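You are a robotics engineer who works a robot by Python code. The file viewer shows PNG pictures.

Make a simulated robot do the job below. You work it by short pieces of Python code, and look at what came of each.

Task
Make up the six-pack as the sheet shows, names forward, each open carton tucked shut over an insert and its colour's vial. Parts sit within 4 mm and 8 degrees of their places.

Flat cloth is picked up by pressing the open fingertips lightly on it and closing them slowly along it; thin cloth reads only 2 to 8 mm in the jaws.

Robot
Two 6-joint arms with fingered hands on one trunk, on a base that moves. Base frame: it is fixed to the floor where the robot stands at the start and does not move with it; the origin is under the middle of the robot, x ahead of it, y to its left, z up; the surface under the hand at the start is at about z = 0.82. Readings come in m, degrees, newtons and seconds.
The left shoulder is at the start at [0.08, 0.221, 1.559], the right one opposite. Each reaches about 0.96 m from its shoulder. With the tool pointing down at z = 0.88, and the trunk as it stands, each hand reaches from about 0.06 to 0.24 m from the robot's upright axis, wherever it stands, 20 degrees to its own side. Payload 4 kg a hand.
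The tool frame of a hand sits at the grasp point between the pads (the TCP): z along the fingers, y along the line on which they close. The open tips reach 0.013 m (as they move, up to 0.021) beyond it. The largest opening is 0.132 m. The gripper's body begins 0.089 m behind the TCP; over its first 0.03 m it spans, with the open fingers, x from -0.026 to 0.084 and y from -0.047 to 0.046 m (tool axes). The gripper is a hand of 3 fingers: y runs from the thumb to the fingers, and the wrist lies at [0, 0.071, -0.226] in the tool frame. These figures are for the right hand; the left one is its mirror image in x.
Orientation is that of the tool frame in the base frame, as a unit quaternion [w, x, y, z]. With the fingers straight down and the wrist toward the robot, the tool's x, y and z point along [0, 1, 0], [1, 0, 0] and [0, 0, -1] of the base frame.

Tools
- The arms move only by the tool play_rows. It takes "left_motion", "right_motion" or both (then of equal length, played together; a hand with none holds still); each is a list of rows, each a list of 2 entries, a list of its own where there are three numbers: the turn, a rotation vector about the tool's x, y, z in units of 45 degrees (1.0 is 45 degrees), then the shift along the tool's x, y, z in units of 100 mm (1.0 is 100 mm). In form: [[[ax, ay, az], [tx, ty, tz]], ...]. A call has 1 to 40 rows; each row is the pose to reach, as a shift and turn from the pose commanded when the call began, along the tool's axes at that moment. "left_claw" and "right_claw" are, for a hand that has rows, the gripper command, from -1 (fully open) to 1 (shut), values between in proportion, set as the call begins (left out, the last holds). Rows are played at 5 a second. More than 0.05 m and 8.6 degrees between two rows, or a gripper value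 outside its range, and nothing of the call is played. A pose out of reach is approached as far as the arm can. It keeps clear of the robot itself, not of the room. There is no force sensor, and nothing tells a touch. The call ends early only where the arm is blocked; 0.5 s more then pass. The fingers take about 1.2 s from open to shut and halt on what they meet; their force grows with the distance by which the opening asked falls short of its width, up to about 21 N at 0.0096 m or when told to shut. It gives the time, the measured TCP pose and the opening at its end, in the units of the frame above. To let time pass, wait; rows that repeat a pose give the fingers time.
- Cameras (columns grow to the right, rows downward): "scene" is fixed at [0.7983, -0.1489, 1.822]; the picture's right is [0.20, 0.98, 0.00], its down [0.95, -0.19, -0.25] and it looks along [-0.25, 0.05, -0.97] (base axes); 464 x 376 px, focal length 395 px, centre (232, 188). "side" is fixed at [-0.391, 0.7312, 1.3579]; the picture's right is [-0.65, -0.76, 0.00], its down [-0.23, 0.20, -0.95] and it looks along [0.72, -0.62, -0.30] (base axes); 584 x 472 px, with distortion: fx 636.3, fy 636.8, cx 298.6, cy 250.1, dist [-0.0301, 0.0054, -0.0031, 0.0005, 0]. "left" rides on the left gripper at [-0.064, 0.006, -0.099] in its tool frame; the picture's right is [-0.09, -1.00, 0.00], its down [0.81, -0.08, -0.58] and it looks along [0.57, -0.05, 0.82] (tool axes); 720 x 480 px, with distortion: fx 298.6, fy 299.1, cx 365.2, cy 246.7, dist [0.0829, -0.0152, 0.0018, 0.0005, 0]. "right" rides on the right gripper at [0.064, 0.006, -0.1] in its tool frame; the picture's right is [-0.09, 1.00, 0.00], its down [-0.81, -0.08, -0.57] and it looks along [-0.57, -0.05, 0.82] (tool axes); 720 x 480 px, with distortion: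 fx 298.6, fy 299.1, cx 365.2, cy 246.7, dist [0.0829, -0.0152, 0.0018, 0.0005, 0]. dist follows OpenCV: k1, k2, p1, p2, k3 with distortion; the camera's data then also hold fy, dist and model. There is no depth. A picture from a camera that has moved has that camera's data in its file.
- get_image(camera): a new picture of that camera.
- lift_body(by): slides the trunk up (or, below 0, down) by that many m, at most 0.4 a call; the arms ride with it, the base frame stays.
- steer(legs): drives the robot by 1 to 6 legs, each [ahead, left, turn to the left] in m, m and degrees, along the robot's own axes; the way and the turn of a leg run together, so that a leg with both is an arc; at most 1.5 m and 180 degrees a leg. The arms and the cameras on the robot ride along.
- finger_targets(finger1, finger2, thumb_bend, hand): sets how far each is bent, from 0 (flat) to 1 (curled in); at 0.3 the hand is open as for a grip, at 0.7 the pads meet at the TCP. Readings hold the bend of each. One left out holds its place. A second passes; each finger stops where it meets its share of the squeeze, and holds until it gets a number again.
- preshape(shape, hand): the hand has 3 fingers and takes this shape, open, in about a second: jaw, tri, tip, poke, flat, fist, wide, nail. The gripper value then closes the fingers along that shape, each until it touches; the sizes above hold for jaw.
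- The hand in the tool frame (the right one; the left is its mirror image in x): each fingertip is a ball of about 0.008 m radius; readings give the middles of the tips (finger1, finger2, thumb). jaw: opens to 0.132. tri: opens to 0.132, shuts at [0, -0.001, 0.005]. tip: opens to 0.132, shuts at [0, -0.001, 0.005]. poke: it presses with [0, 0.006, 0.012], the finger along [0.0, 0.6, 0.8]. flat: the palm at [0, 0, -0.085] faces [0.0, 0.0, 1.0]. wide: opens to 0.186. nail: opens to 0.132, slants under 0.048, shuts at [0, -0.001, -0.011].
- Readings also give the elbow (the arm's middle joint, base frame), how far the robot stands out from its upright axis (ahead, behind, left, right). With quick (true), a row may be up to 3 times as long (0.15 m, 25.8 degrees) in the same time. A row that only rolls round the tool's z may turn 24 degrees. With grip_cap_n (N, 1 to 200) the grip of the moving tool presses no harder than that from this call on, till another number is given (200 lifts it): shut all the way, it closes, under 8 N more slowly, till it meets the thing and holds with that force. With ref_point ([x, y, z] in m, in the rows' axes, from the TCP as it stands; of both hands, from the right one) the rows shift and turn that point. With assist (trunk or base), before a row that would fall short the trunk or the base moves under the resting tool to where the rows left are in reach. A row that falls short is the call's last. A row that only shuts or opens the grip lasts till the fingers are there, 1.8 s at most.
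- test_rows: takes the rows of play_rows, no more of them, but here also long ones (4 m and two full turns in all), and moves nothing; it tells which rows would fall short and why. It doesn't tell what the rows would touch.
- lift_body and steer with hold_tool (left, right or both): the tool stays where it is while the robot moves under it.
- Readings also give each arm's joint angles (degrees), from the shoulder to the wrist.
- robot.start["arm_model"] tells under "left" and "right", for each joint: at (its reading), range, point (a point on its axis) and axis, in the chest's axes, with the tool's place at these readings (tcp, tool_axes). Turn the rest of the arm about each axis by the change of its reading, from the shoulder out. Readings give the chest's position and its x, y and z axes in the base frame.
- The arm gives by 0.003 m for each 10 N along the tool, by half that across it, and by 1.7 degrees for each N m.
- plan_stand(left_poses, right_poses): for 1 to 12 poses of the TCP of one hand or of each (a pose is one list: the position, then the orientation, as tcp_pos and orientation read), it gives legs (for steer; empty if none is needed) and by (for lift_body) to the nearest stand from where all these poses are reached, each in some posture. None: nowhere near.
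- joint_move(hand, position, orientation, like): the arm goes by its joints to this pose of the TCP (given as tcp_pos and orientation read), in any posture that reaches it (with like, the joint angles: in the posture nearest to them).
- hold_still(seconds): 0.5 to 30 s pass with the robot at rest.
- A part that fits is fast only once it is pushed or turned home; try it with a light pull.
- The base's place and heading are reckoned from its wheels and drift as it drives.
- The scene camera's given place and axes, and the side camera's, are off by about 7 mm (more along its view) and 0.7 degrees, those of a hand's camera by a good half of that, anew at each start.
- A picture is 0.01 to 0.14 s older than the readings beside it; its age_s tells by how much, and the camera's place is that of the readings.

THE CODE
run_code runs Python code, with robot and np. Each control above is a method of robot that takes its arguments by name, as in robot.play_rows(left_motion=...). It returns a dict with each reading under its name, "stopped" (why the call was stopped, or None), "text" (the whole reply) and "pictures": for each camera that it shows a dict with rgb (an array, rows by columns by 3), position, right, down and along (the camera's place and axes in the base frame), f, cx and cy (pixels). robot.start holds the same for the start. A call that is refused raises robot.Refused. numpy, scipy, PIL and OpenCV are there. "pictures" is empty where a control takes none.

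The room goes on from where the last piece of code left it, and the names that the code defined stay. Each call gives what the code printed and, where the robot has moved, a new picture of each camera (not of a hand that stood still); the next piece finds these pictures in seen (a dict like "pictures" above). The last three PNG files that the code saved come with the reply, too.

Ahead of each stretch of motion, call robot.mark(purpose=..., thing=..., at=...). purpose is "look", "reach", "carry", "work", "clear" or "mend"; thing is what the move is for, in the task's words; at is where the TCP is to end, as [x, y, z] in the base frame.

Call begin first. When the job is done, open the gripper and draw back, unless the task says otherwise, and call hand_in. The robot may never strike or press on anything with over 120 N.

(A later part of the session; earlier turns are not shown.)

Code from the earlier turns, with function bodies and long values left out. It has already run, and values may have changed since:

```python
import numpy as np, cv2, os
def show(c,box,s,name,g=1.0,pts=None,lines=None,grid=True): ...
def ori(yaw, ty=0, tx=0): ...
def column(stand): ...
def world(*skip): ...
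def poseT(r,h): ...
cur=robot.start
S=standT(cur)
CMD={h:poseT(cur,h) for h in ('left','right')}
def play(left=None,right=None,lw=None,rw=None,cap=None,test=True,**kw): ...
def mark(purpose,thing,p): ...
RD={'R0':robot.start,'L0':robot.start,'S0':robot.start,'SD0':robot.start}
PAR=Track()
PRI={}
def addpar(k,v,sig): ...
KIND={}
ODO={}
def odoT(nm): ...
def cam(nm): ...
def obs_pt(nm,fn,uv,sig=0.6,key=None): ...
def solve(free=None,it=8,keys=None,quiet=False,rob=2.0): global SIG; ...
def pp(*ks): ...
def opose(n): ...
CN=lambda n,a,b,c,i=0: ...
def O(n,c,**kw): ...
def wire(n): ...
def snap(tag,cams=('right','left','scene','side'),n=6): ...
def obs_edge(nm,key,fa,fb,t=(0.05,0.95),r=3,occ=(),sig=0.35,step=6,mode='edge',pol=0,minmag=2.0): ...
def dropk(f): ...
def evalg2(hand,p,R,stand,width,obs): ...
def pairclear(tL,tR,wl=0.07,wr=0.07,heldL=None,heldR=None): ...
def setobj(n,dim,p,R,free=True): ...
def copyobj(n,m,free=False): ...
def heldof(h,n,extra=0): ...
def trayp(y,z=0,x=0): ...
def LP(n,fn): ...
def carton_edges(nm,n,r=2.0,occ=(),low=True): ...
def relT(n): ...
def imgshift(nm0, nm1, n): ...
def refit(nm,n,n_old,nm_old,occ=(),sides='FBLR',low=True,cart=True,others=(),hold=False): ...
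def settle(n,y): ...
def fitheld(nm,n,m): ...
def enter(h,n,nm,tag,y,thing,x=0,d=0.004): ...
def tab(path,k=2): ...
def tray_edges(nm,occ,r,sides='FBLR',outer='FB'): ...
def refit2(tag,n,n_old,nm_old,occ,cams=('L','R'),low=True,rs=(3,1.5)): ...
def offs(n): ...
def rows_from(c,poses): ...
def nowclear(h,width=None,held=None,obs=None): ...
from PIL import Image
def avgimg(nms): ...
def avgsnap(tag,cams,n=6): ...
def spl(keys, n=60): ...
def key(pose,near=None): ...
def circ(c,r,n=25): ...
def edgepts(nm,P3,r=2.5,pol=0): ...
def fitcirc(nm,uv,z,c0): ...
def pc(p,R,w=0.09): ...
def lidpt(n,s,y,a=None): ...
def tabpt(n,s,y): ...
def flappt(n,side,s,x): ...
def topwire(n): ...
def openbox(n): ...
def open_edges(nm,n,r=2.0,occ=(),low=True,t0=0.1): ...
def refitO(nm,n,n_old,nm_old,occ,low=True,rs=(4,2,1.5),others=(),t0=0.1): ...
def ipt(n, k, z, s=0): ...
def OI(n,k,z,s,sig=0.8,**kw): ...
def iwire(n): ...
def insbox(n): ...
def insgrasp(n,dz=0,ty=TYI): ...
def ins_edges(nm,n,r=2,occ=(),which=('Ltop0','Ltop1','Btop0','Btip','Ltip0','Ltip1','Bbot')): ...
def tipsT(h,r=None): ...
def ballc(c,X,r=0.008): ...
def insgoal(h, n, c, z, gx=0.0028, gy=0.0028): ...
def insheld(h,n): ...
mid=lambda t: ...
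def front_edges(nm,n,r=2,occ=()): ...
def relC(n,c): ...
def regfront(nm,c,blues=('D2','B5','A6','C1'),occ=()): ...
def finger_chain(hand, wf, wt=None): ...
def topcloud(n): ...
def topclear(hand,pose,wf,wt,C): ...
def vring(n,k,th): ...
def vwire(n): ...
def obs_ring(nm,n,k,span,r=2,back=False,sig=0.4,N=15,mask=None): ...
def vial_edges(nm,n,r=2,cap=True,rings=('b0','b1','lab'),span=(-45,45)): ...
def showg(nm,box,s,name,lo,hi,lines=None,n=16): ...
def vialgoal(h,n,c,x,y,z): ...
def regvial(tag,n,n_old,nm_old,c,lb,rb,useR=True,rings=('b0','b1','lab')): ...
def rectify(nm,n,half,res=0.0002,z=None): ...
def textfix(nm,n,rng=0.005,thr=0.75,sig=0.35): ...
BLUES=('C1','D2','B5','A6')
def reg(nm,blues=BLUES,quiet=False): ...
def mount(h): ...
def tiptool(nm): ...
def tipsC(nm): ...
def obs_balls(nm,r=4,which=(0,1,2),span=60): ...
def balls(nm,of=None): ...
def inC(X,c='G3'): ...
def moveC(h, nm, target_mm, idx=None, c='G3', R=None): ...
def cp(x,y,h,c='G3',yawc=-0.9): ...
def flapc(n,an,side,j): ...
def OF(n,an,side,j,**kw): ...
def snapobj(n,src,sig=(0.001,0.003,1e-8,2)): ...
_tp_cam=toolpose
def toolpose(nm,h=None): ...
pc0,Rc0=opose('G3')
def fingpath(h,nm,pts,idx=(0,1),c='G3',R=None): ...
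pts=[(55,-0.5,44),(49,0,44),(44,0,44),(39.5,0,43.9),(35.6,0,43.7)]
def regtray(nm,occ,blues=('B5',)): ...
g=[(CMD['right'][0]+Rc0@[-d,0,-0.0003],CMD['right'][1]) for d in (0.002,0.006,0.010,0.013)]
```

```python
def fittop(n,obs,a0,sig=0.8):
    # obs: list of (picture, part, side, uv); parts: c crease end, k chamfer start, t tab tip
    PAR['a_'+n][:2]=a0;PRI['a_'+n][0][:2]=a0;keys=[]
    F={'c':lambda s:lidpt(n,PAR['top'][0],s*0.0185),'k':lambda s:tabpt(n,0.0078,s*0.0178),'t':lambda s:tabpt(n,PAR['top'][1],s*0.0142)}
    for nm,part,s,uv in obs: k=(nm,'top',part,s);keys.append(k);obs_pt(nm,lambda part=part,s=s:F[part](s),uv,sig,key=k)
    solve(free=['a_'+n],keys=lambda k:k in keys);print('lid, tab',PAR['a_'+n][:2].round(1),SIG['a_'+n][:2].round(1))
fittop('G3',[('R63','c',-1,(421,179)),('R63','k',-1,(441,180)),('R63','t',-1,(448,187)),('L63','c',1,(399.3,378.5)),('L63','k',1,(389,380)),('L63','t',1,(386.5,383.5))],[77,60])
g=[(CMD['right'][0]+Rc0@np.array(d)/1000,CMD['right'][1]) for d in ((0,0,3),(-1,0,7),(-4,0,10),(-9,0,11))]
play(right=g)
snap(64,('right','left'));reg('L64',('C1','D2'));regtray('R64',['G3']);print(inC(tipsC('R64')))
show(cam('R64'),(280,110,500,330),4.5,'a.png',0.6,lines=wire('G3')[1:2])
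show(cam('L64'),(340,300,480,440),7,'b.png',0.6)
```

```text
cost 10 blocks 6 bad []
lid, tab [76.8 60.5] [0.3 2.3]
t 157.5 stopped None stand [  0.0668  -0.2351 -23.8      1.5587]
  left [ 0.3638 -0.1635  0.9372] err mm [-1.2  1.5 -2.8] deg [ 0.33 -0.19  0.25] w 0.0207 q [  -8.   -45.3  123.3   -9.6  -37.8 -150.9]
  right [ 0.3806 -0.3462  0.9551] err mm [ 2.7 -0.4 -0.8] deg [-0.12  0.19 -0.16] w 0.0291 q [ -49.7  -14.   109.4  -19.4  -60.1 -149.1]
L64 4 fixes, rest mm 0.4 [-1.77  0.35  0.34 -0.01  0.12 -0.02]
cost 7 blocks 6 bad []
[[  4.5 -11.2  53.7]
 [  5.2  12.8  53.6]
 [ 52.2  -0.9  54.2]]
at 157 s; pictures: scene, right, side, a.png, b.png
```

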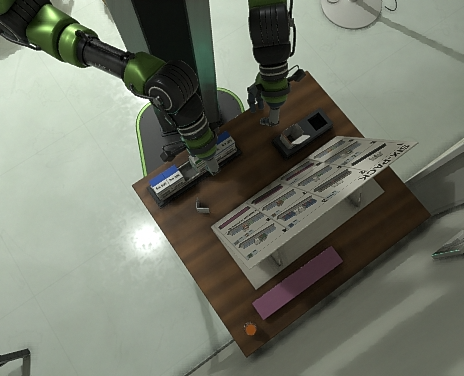

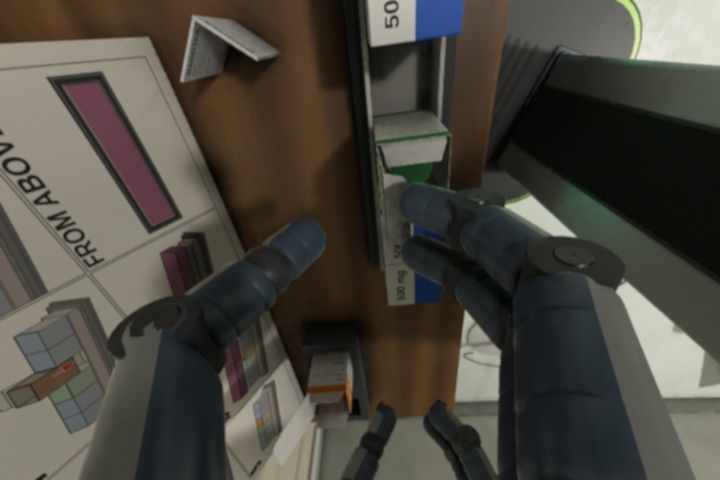

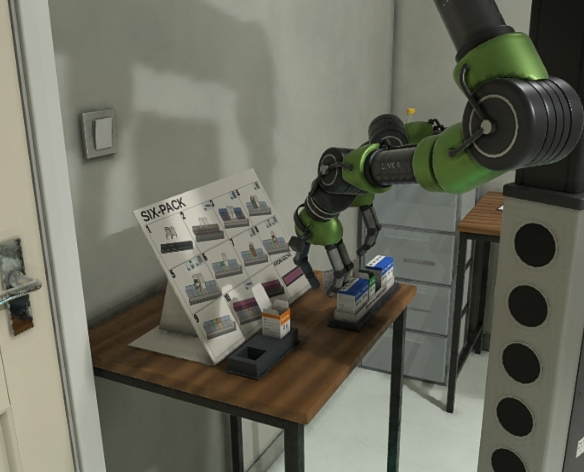

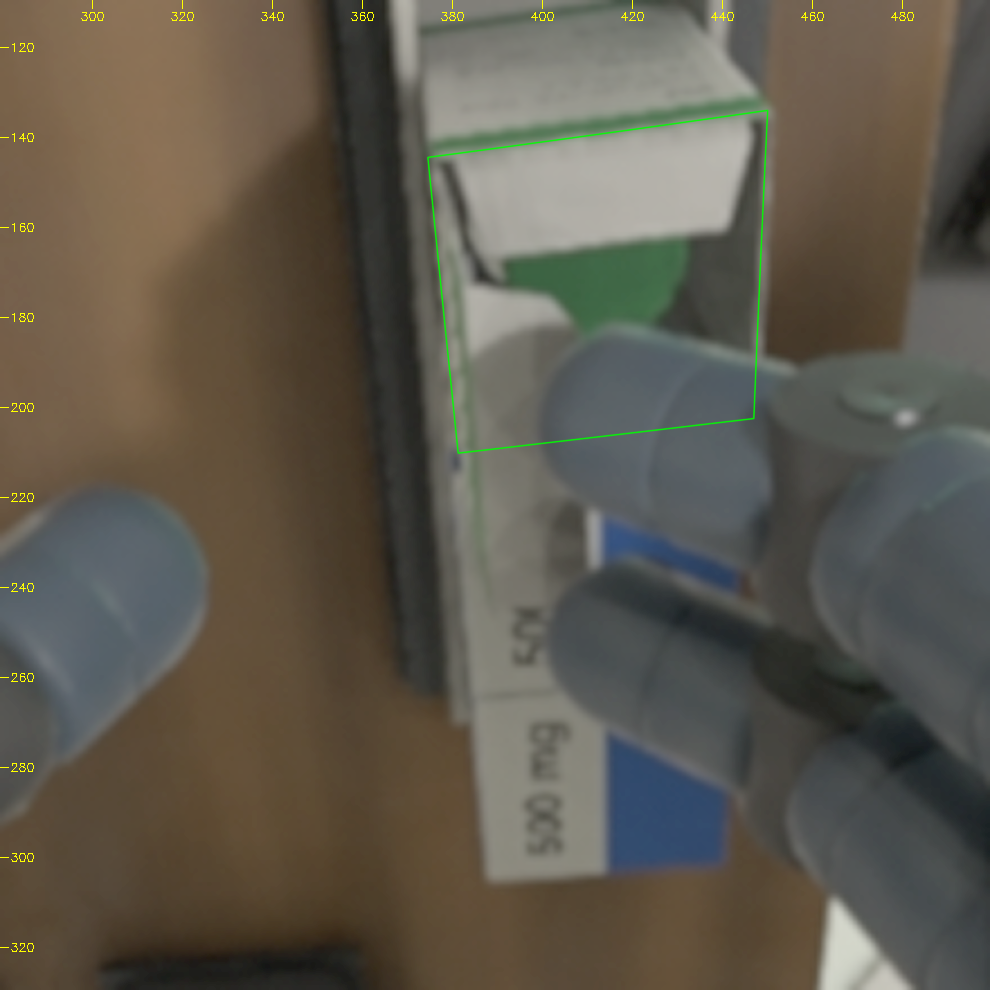

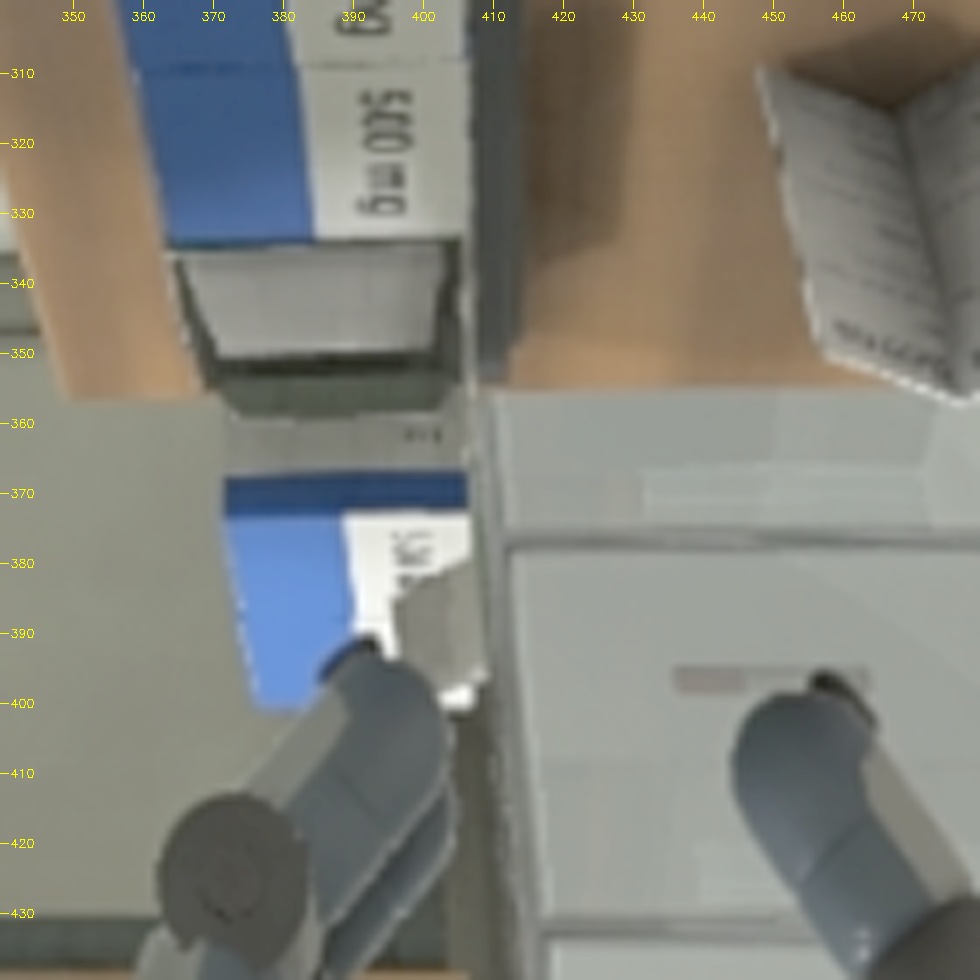

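```python
fittop('G3',[('R64','c',-1,(383.3,172.3)),('R64','k',-1,(401.5,175)),('L64','c',1,(408,379)),('L64','k',1,(398,383)),('L64','t',1,(395.3,386.5)),('L64','c',-1,(409,395.5))],[88,65])
fittop('G3',[('R62','c',-1,(391,177)),('L62','c',1,(427,374))],[113,85])
PAR['a_G3'][:2]=[87,66]
show(cam('R64'),(340,130,460,260),7,'a.png',0.6,lines=topwire('G3')[:2])
```

```text
cost 5 blocks 6 bad []
lid, tab [86.7 60.2] [0.3 2.6]
cost 4 blocks 2 bad []
lid, tab [113.4  85. ] [ 0.5 30. ]
at 157 s; pictures: a.png
```

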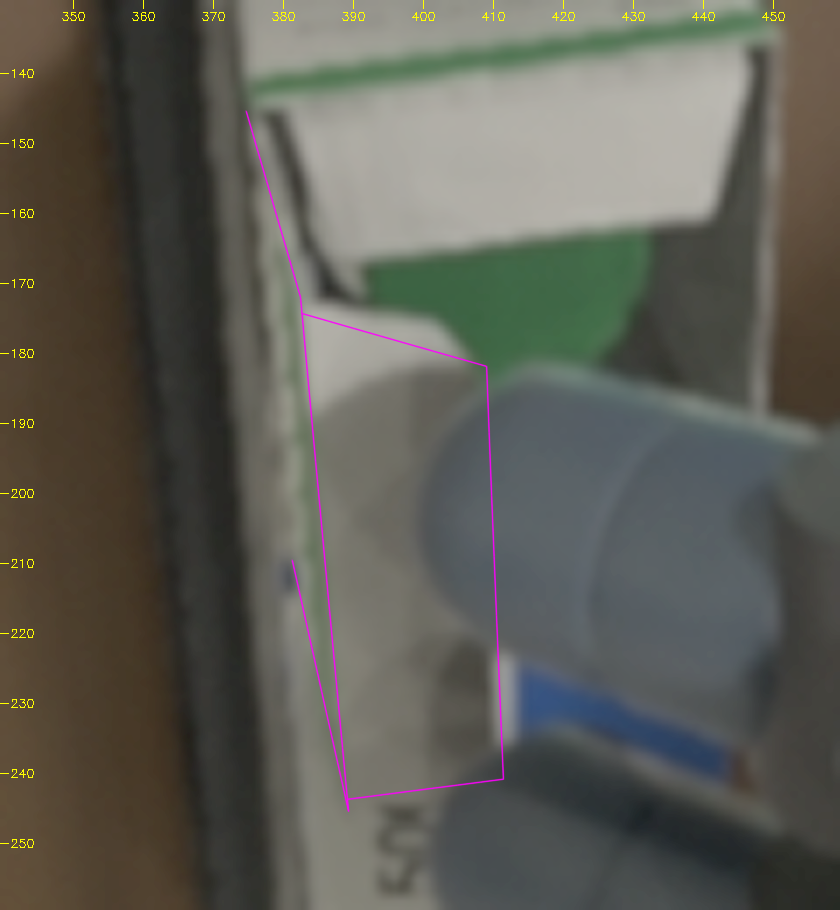

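```python
PAR['a_G3'][:2]=[86.7,60]
HX=18.95
def lidxy(a,s,n): a=np.radians(a);return np.array([HX-(s*np.cos(a)-n*np.sin(a)),s*np.sin(a)+n*np.cos(a)])   # carton x (back +), height
def pinchpose(xh,tx,wt,y=0,c='G3',yaw=None,ty=0):
    p,Rc=opose(c);R=ori(179.1 if yaw is None else yaw,ty,tx);return (p+Rc@[xh[0]/1000,y/1000,0.0668+xh[1]/1000]-R@[0,-wt,0.004],R)
for tx in (0,10,20,28):
    g=pinchpose(lidxy(20,25,8.4),tx,0.0235);print(tx,evalg2('right',*g,S,0.029,{**world('G3_body','G3_lid','G3_flaps'),'col':column(S)}),pairclear([CMD['left']],[g],0.021,0.03))
print(cur['right_fingertips'],cur['right_bend'],inC(toolpose('R64')[0]),inC(CMD['right'][0]))
```

```text
0 (np.float64(0.019312012984673093), {'D2': (0.019, 24)}, array([ -55.,  -22.,  109.,  -25.,  -55., -140.])) [0.115]
10 (np.float64(0.01922665850042238), {'D2': (0.019, 24)}, array([ -61.,  -26.,  108.,  -40.,  -47., -124.])) [0.123]
20 (np.float64(0.019160718318472474), {'D2': (0.019, 24)}, array([ -67.,  -29.,  105.,  -60.,  -44., -103.])) [0.133]
28 (np.float64(0.017041047410732948), {'T': (0.033, 19), 'D2': (0.017, 19)}, array([-73., -29., 101., -76., -47., -86.])) [0.138]
[[0.012, 0.023, 0.0056], [-0.0115, 0.0232, 0.0052], [0.0, -0.0242, 0.0038]] [0.61, 0.61, 0.62] [28.   0.  58.5] [25.7  0.8 59.9]
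at 157 s; pictures: none, as the robot has not moved
```

```python
pts=[(46,0,53),(39,0,46),(33,0,36.5)]+[(lambda v:(v[0],0,v[1]))(lidxy(a,s,8.4)) for a,s in ((88,32),(78,31),(67,29.7),(56,28.4),(46,27.2),(38,26.3),(32,25.6),(28,25.2),(27,25))]
g=fingpath('right','R64',pts,idx=(2,));mark('work','lid of the green carton',g[-1][0])
play(right=g)
snap(65,('right','left'));reg('L65',('C1','D2'));regtray('R65',['G3']);print(inC(tipsC('R65')))
PAR['a_G3'][:2]=[27,60]
show(cam('R65'),(260,130,480,330),4.5,'a.png',0.6,lines=wire('G3')[1:2]+topwire('G3')[:2])
show(cam('L65'),(320,300,440,410),8,'b.png',0.6,lines=topwire('G3')[:2])
```

```text
t 160.7 stopped None stand [  0.0668  -0.2351 -23.8      1.5587]
  left [ 0.3635 -0.1635  0.9372] err mm [-1.5  1.5 -2.8] deg [ 0.43 -0.14  0.25] w 0.0207 q [  -8.   -45.3  123.3   -9.6  -37.8 -150.9]
  right [ 0.3269 -0.347   0.9183] err mm [ 0.7 -1.4 -2.2] deg [-0.12  0.19 -0.16] w 0.0292 q [ -55.   -20.6  108.6  -24.4  -55.2 -140. ]
L65 0 fixes, rest mm None [0. 0. 0. 0. 0. 0.]
cost 46 blocks 5 bad []
[[-49.4 -11.1  16.9]
 [-48.9  12.9  16.7]
 [ -1.9  -0.6  17.4]]
at 161 s; pictures: scene, right, side, a.png, b.png
```

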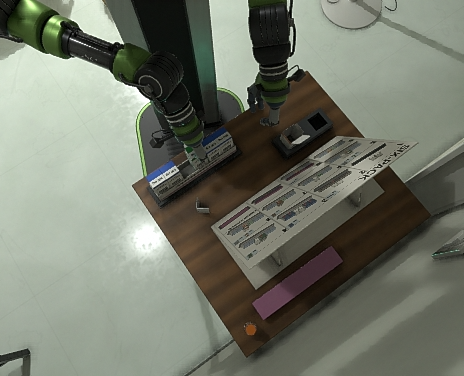

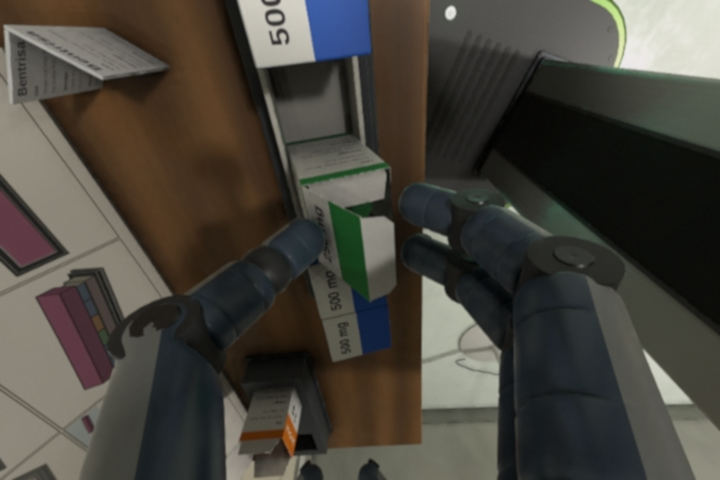

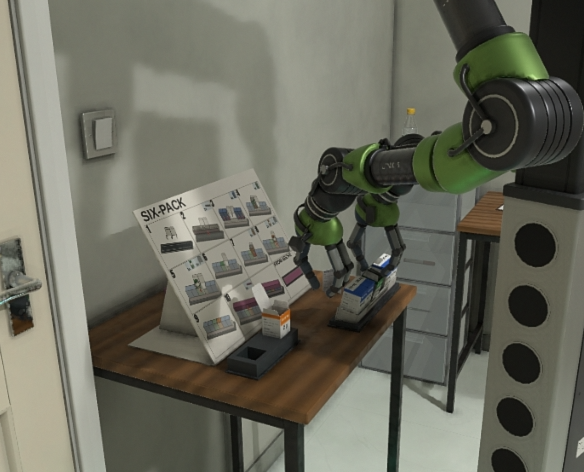

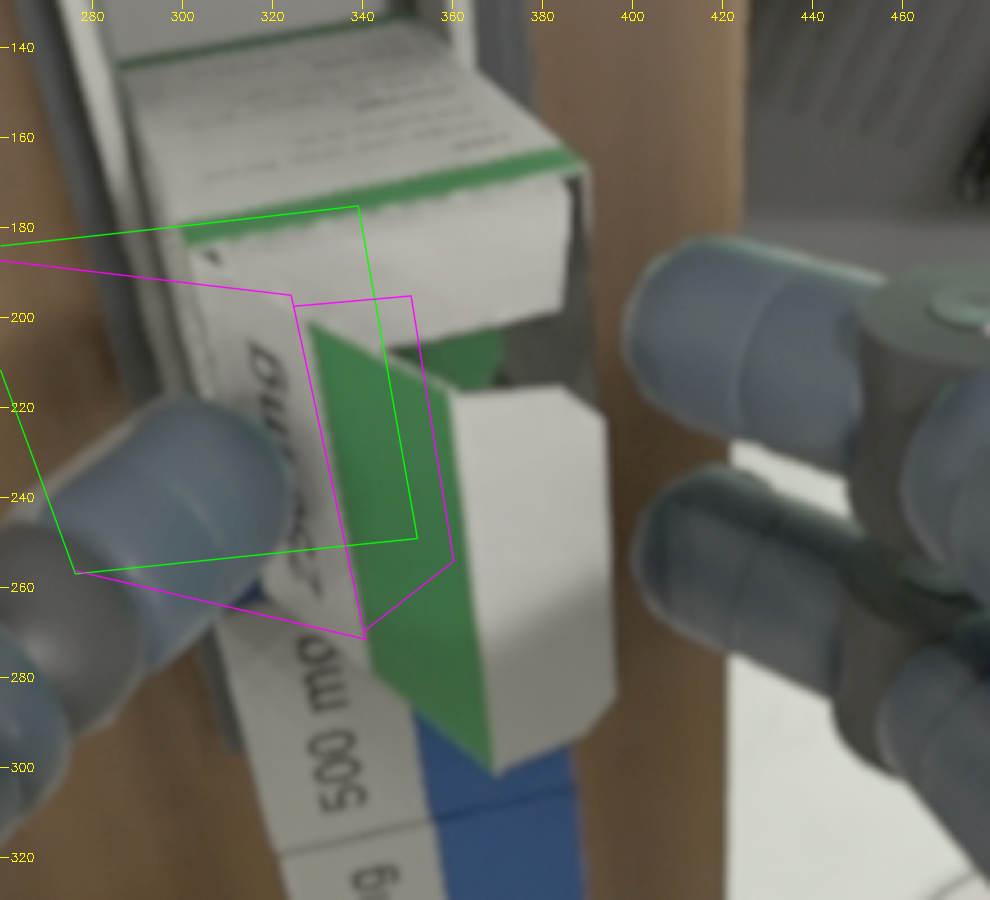

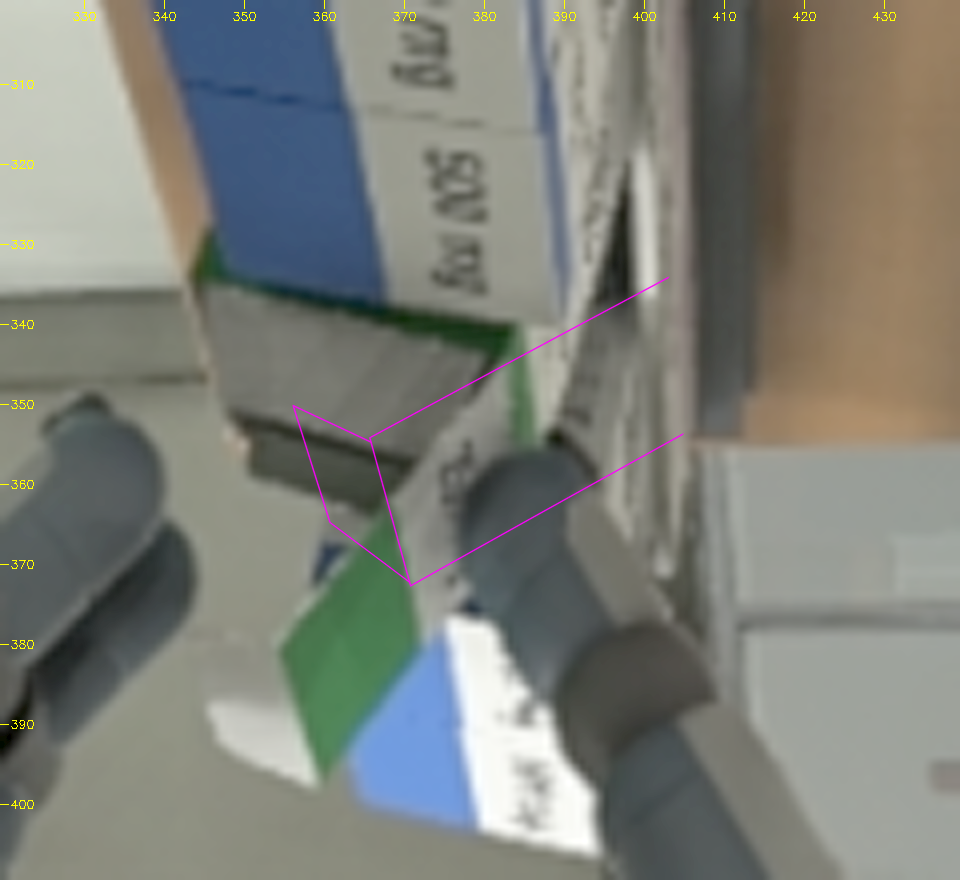

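```python
pts=[(0,-0.5,17.6),(3,-0.5,17.8),(6.5,-0.5,18),(10,-0.5,18),(13.5,-0.5,18),(17,-0.5,18),(20,-0.5,18),(23,-0.5,18.5),(26,-0.5,20),(30,-0.5,23),(35,-0.5,27)]
g=fingpath('right','R65',pts,idx=(2,));mark('mend','tipped tray',g[-1][0])
play(right=g)
snap(66);reg('L66',('C1','D2'));regtray('R66',['G3']);print(inC(tipsC('R66')))
PAR['a_G3'][:2]=[85,60]
show(cam('R66'),(260,0,520,380),3,'a.png',0.6,lines=wire('G3')[1:2]+topwire('G3')[:2]+wire('T')[1:2]+wire('B5')[1:2]+wire('C1')[1:2])
show(cam('L66'),(320,190,450,420),5,'b.png',0.6,lines=topwire('G3')[:2]+wire('T')[1:2]+wire('C1')[1:2]+wire('A6')[1:2])
```

```text
t 163.3 stopped None stand [  0.0668  -0.2351 -23.8      1.5587]
  left [ 0.3638 -0.1635  0.9372] err mm [-1.2  1.5 -2.8] deg [ 0.33 -0.19  0.25] w 0.0207 q [  -8.   -45.3  123.3   -9.6  -37.8 -150.9]
  right [ 0.3654 -0.3456  0.9302] err mm [ 2.4 -0.6  0.2] deg [-0.12  0.19 -0.16] w 0.0294 q [ -51.1  -15.8  106.7  -21.2  -56.4 -145.7]
L66 4 fixes, rest mm 0.4 [-1.83  0.4   0.33 -0.    0.12 -0.02]
cost 7 blocks 6 bad []
[[-10.8 -10.5  28.5]
 [-10.2  13.5  28.4]
 [ 37.1  -0.2  29.1]]
at 163 s; pictures: scene, right, side, a.png, b.png
```

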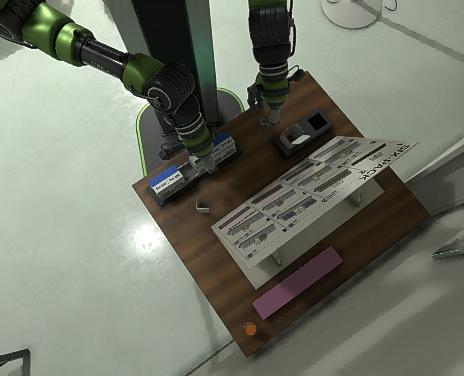

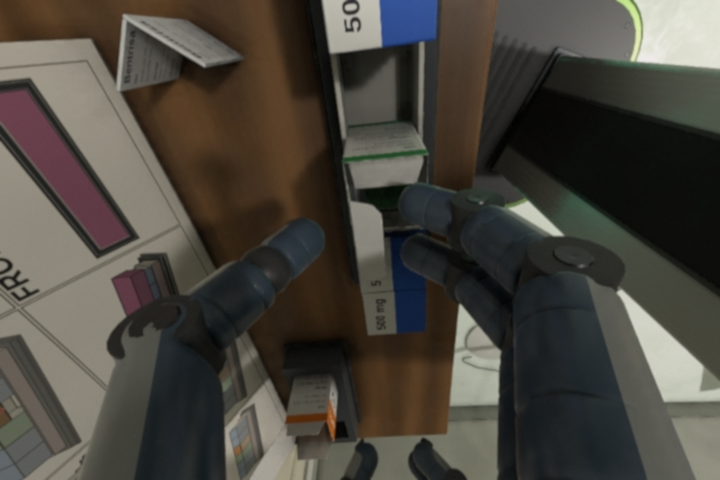

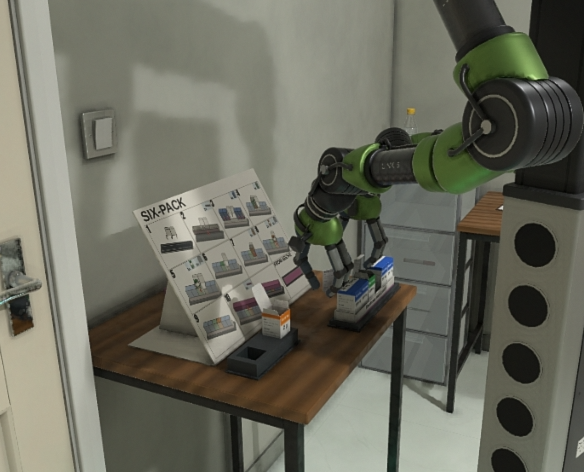

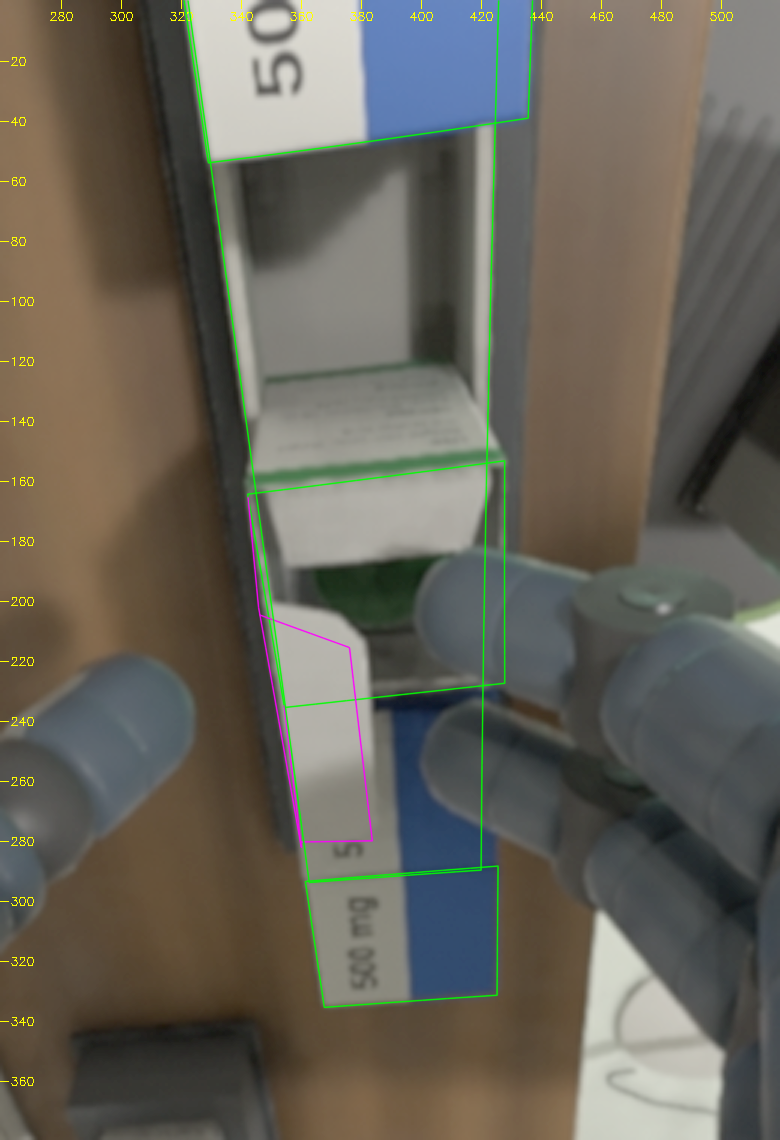

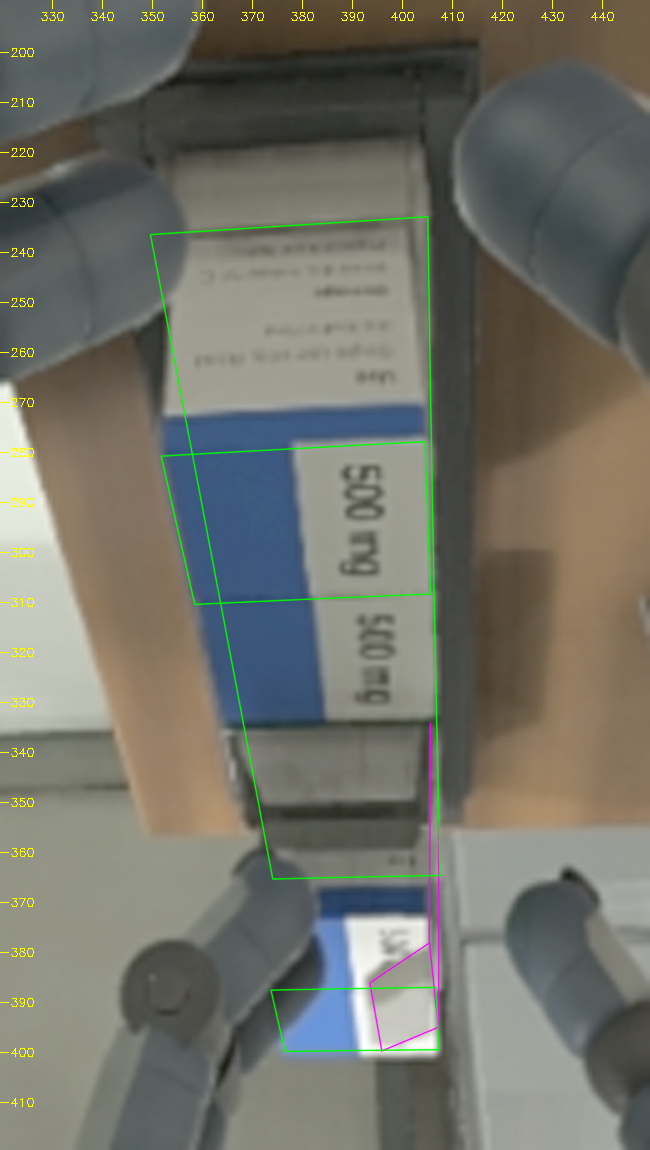

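```python
PAR['n_L65'][:]=PAR['n_L66'];PAR['n_R65'][:]=0
copyobj('g65','G3',True);PRI['o_g65'][1][:]=[0.01,0.003,0.01,3,2,30];PAR['o_g65'][5]=-13;addpar('a_g65',[60,60,50,45],30)
dropk(lambda k:k[0] in('R65','L65'))
O('g65',(1,-1,1),R65=(300.5,184.5));O('g65',(-1,-1,1),R65=(391,167.5));O('g65',(-1,-1,0),R65=(351,132));O('g65',(1,-1,0),R65=(285,142));O('g65',(1,1,1),L65=(384,342));O('g65',(-1,1,1),L65=(343.5,333.5))
OF('g65','a_g65',-1,-1,R65=(384.5,198.3),L65=(351,359));OF('g65','a_g65',1,-1,L65=(349,350.5))
obs=[('R65','c',-1,(360,217)),('R65','c',1,(369.5,302)),('R65','k',-1,(384.5,215)),('R65','t',-1,(393.8,222.5)),('R65','t',1,(396.3,284)),('R65','k',1,(390,292)),('L65','c',1,(354.3,381)),('L65','c',-1,(360,398)),('L65','t',1,(345,387))]
fittop('g65',obs,[60,60])
solve(free=['o_g65','a_g65','n_R65'],keys=lambda k:k[0] in('R65','L65'));pp('o_g65','a_g65')
print(inC(tipsC('R65'),'g65'))
def flapwire(n): 
    p,R=opose(n);return [([p+R@[0.0168,s*0.0185,0.0668],flapc(n,'a_'+n,s,1),flapc(n,'a_'+n,s,-1),p+R@[-0.0168,s*0.0185,0.0668]],(0,255,255)) for s in (1,-1)]
show(cam('R65'),(270,120,420,310),5.5,'a.png',0.6,lines=wire('g65')[1:2]+topwire('g65')[:2]+flapwire('g65'))
fittop('G3',[('R66','c',-1,(349.5,200)),('R66','k',-1,(372,203)),('R66','t',-1,(382,212))],[85,60])
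show(cam('R66'),(320,130,450,290),6,'b.png',0.6,lines=flapwire('G3'))
```

```text
cost 50 blocks 9 bad [(('R65', 'top', 'c', -1), array([ -4.1, -20.3])), (('R65', 'top', 'c', 1), array([ -0.7, -27.1])), (('R65', 'top', 'k', -1), array([-15.1,  -8.2])), (('R65', 'top', 't', -1), array([-17. ,  -2.4])), (('R65', 'top', 't', 1), array([-11.4,  -0. ])), (('R65', 'top', 'k', 1), array([-9.8, -5.9])), (('L65', 'top', 'c', 1), array([ -0.1, -21.4])), (('L65', 'top', 'c', -1), array([  0.6, -20.1])), (('L65', 'top', 't', 1), array([  0.9, -13.4]))]
lid, tab [ 50.  -10.3] [0.7 3.9]
cost 32 blocks 18 bad [(('L65', 'g65', (1, 1, 1)), array([-0.6,  4. ])), (('R65', 'top', 'k', 1), array([-1.5,  3.8])), (('L65', 'top', 't', 1), array([ -2. , -10.4]))]
o_g65 [  0.3516  -0.3481   0.0147  -1.3481   0.0424 -16.9041] +- [0.0005 0.0008 0.0005 0.3078 0.2393 0.3076]
a_g65 [67.455  65.6563 42.2935 43.2738] +- [0.5268 2.2048 7.1538 2.6835]
[[-21.9 -11.6  21.5]
 [-22.2  12.4  21.4]
 [ 23.4   0.5   8.4]]
cost 2 blocks 3 bad []
lid, tab [82.8 69.9] [0.3 2.6]
at 163 s; pictures: a.png, b.png
```

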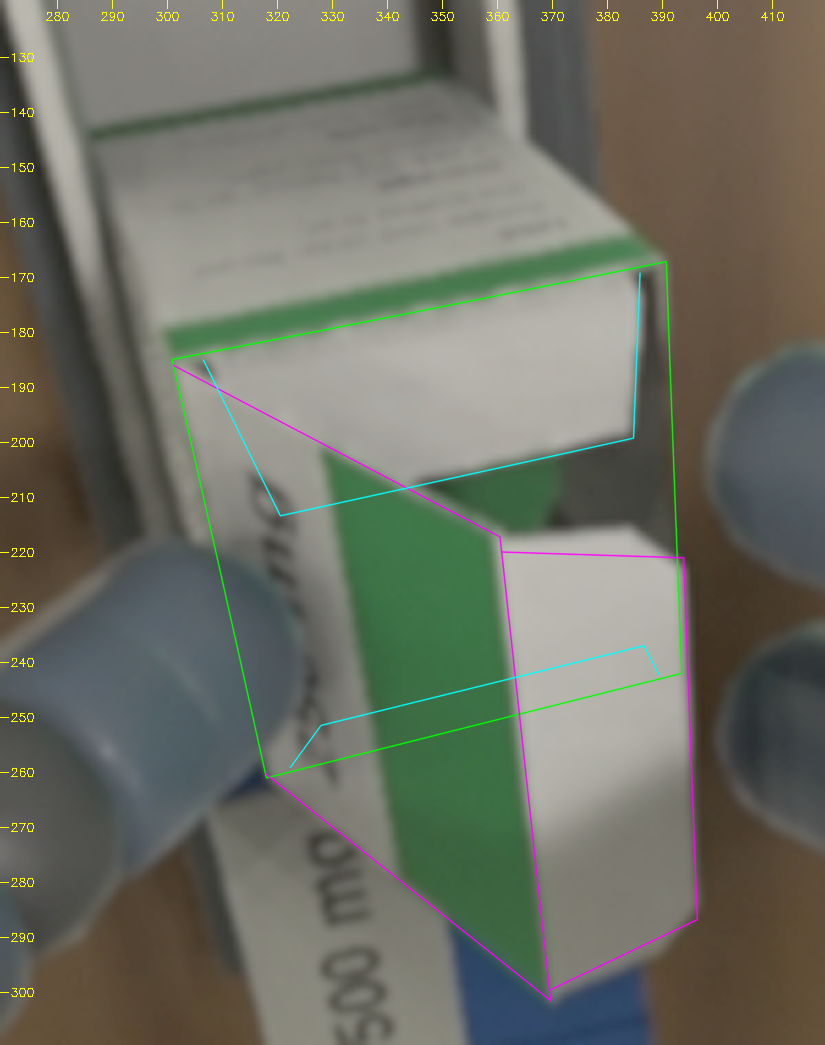

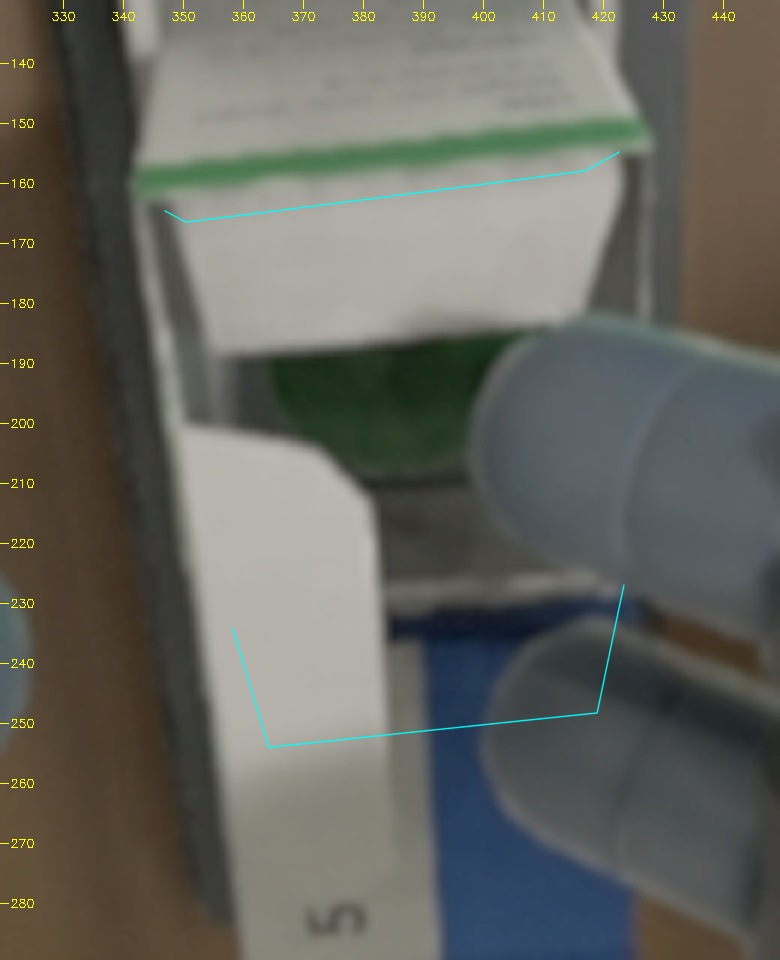

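```python
def refitG(n,nm,pts,nmL=None,ptsL={}):
    dropk(lambda k:k[0] in(nm,nmL) and k[1]==n)
    for c,uv in pts.items(): O(n,c,**{nm:uv})
    for c,uv in ptsL.items(): O(n,c,**{nmL:uv})
    PRI['o_'+n][0][:]=PAR['o_'+n];solve(free=['o_'+n],keys=lambda k:k[0] in(nm,nmL) and k[1]==n);print((offs(n)*1000).round(1),PAR['o_'+n][3:].round(2))
refitG('G3','R66',{(1,-1,1):(341.3,162.3),(-1,-1,1):(428.3,154),(-1,1,1):(427.5,227.5)})
PAR['a_G3'][2:]=45;PRI['a_G3'][0][2:]=45
OF('G3','a_G3',-1,1,R66=(355,189),L66=(403,358.3));OF('G3','a_G3',-1,-1,R66=(416,183.5));OF('G3','a_G3',1,1,L66=(402,349.3));obs_pt('R66',lambda:flapc('G3','a_G3',1,-1)*0.5+flapc('G3','a_G3',1,1)*0.5,(390,228),[8,0.7],key=('R66','a_G3','m',0))
solve(free=['a_G3'],keys=lambda k:k[0] in('R66','L66') and k[1] in('a_G3','top'));pp('a_G3');pc0,Rc0=opose('G3');print(inC(tipsC('R66')))
def tippose(h,nm,idx,q,tx,c='G3',tool=None,dyaw=0):
    # CMD pose that puts tip(s) idx at q (carton frame, mm) with the hand leaning tx; the offset seen in nm is carried along
    p,Rc=opose(c);pt,Rt=toolpose(nm);T=(tiptool(nm) if tool is None else tool)[list(idx)].mean(0);k=key(CMD[h],180);R=ori(k[3]+dyaw,k[4],tx);Ra=R@CMD[h][1].T@Rt
    return (p+Rc@(np.array(q)/1000+[0,0,0.0668])-Ra@T+(CMD[h][0]-pt),R)
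g=[tippose('right','R66',(0,1),q,tx) for q,tx in (((-9.5,0.3,23),3),((-8.5,0,18),7),((-8,0,14),10),((-8,0,11),12),((-8,0,8.5),12),((-8,0,6.8),12))]
C=topcloud('G3');e=toolpose('R66')[0]-CMD['right'][0]
for x in g: print(topclear('right',(x[0]+e,x[1]),0.0232,0.0242,{k:C[k] for k in('lid','tab','rim')}))
```

```text
cost 4 blocks 3 bad []
[ 0.5 17.6  3. ] [-0.24  0.    0.  ]
cost 3 blocks 8 bad []
a_G3 [82.9171 66.7539 52.7941 43.5082] +- [0.2789 2.6539 1.5198 2.0582]
[[-10.8 -10.4  28.5]
 [-10.5  13.6  28.4]
 [ 36.9   0.7  29.1]]
{'lid': 13.9, 'tab': 13.1, 'rim': 15.6}
{'lid': 14.4, 'tab': 16.0, 'rim': 10.9}
{'lid': 14.3, 'tab': 18.8, 'rim': 7.2}
{'lid': 13.7, 'tab': 20.0, 'rim': 4.5}
{'lid': 13.4, 'tab': 20.9, 'rim': 2.5}
{'lid': 13.2, 'tab': 21.6, 'rim': 1.2}
at 163 s; pictures: none, as the robot has not moved
```

```python
mark('work','dust flaps of the green carton',g[-1][0])
play(right=g)
snap(67,('right','left'));reg('L67',('C1','D2'));regtray('R67',['G3']);print(inC(tipsC('R67')))
show(cam('R67'),(300,130,500,330),5,'a.png',0.6,lines=wire('G3')[1:2]+flapwire('G3'))
show(cam('L67'),(330,300,450,410),8,'b.png',0.6,lines=balls('L67','R67'))
```

```text
t 164.6 stopped None stand [  0.0668  -0.2351 -23.8      1.5589]
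  left [ 0.3635 -0.1636  0.9373] err mm [-1.5  1.4 -2.7] deg [ 0.43 -0.14  0.25] w 0.0207 q [  -8.   -45.3  123.3   -9.6  -37.8 -150.9]
  right [ 0.3657 -0.3478  0.9125] err mm [ 1.5 -1.2 -0.6] deg [0.03 0.06 0.29] w 0.029 q [ -55.7  -21.   104.6  -38.   -42.9 -129. ]
L67 4 fixes, rest mm 0.4 [-1.88  0.35  0.32 -0.    0.13 -0.02]
cost 7 blocks 7 bad []
[[ -8.9 -12.5   7.5]
 [ -8.8  11.5   7.4]
 [ 37.6  -1.   18.1]]
at 165 s; pictures: scene, right, side, a.png, b.png
```

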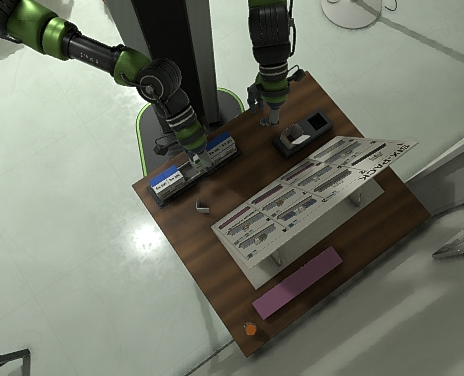

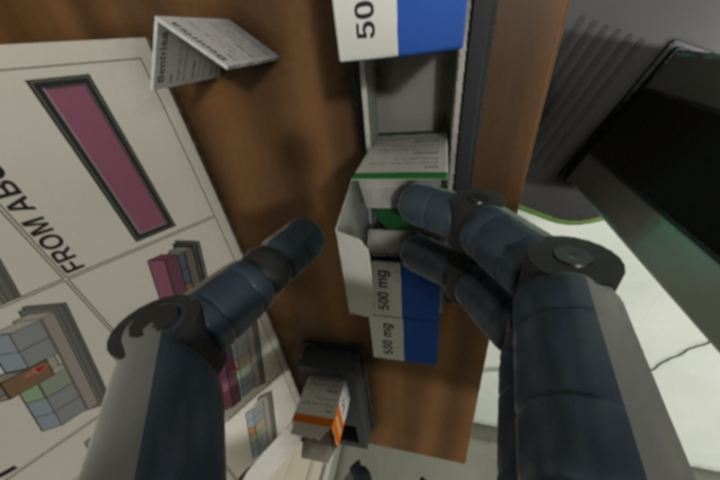

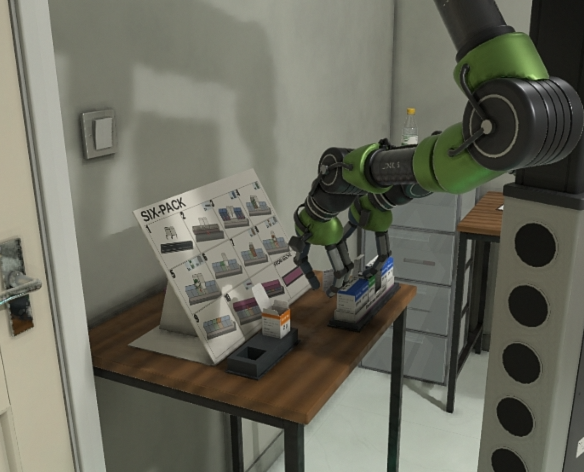

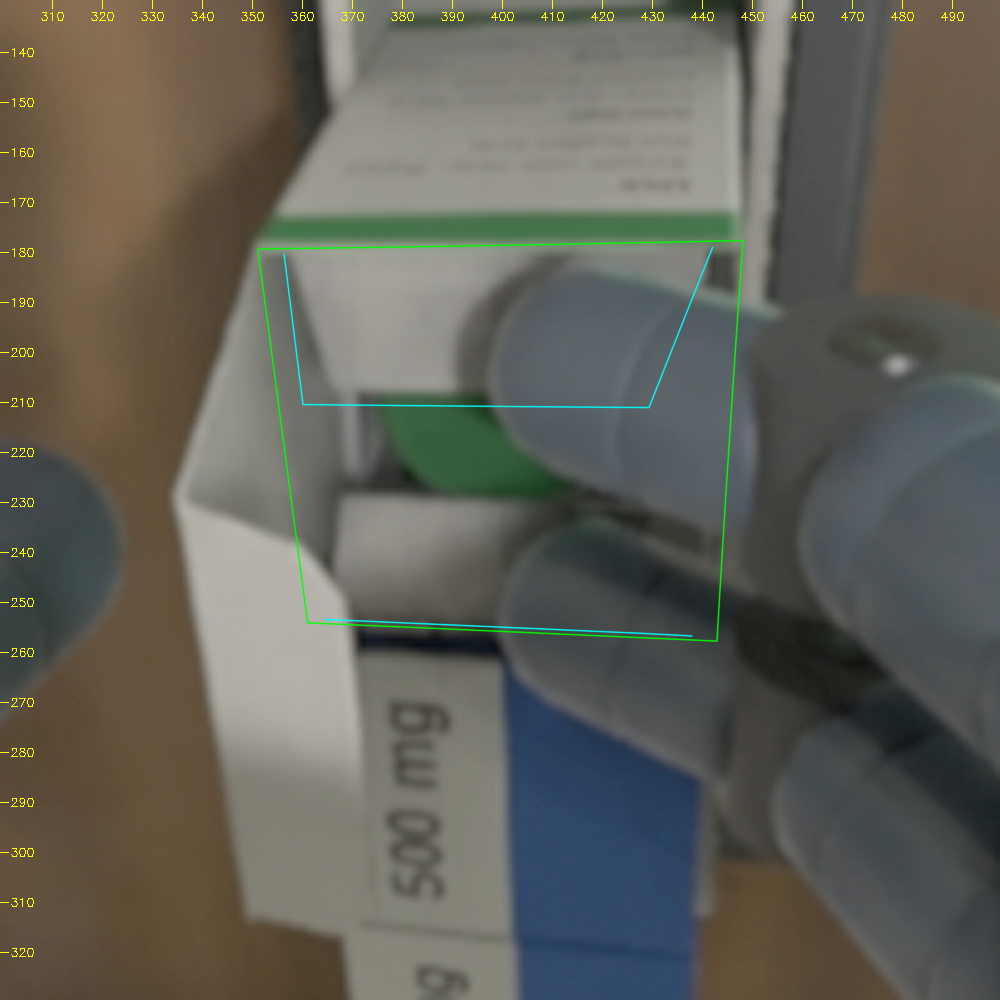

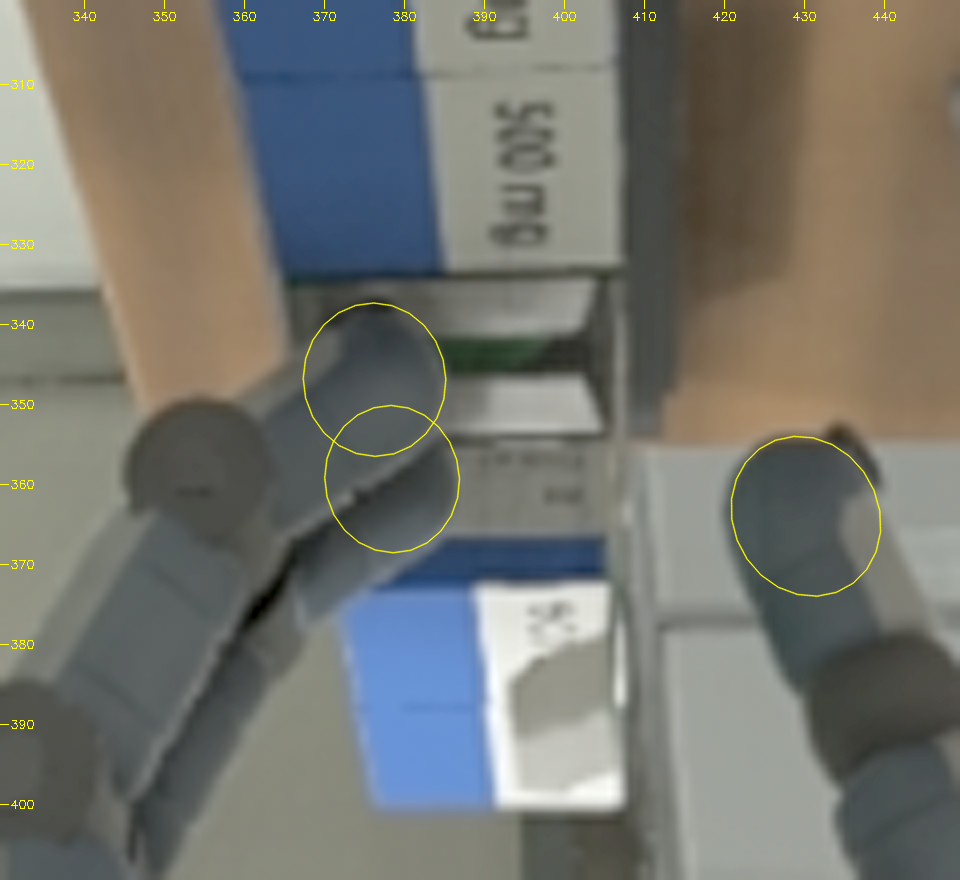

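```python
def fitflaps(n,obs,a0):
    PAR['a_'+n][2:]=a0;PRI['a_'+n][0][:]=PAR['a_'+n];keys=[]
    for nm,s,j,uv in obs: OF(n,'a_'+n,s,j,**{nm:uv});keys.append((nm,'a_'+n,s,j))
    solve(free=['a_'+n],keys=lambda k:k in keys);print('flaps L,R',PAR['a_'+n][2:].round(1),SIG['a_'+n][2:].round(1))
fitflaps('G3',[('R67',-1,1,(366,208)),('R67',1,1,(367.5,228.5)),('L67',1,1,(402,341)),('L67',-1,1,(402,346.5))],[0,0])
g=[tippose('right','R67',(0,1),q,12) for q in ((-8.6,-0.2,6.4),(-8.5,-0.1,5.6))]
play(right=g)
snap(68,('right','left'));reg('L68',('C1','D2'));regtray('R68',['G3']);print(inC(tipsC('R68')))
a=show(cam('R68'),(330,160,470,280),6,None,0.6,lines=flapwire('G3'));b=show(cam('L68'),(350,315,430,375),12,None,0.6,lines=flapwire('G3'))
Image.fromarray(np.hstack([a,b])).save('a.png')
```

```text
cost 6 blocks 4 bad [(('R67', 'a_G3', 1, 1), array([1. , 3.2]))]
flaps L,R [-3.2 -2.4] [2.6 2.2]
t 165.1 stopped None stand [  0.0668  -0.2351 -23.8      1.559 ]
  left [ 0.3632 -0.1636  0.9373] err mm [-1.8  1.4 -2.7] deg [ 0.43 -0.14  0.16] w 0.0207 q [  -8.   -45.3  123.3   -9.6  -37.8 -150.9]
  right [ 0.3652 -0.3477  0.912 ] err mm [ 0.6 -1.5  0.7] deg [-0.04  0.16  0.29] w 0.029 q [ -55.7  -21.   104.5  -37.9  -42.9 -129.1]
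L68 4 fixes, rest mm 0.4 [-1.86  0.4   0.31  0.    0.12 -0.02]
cost 8 blocks 7 bad []
[[ -9.3 -12.4   7. ]
 [ -9.2  11.6   6.9]
 [ 37.2  -0.9  17.6]]
at 165 s; pictures: scene, side, a.png
```

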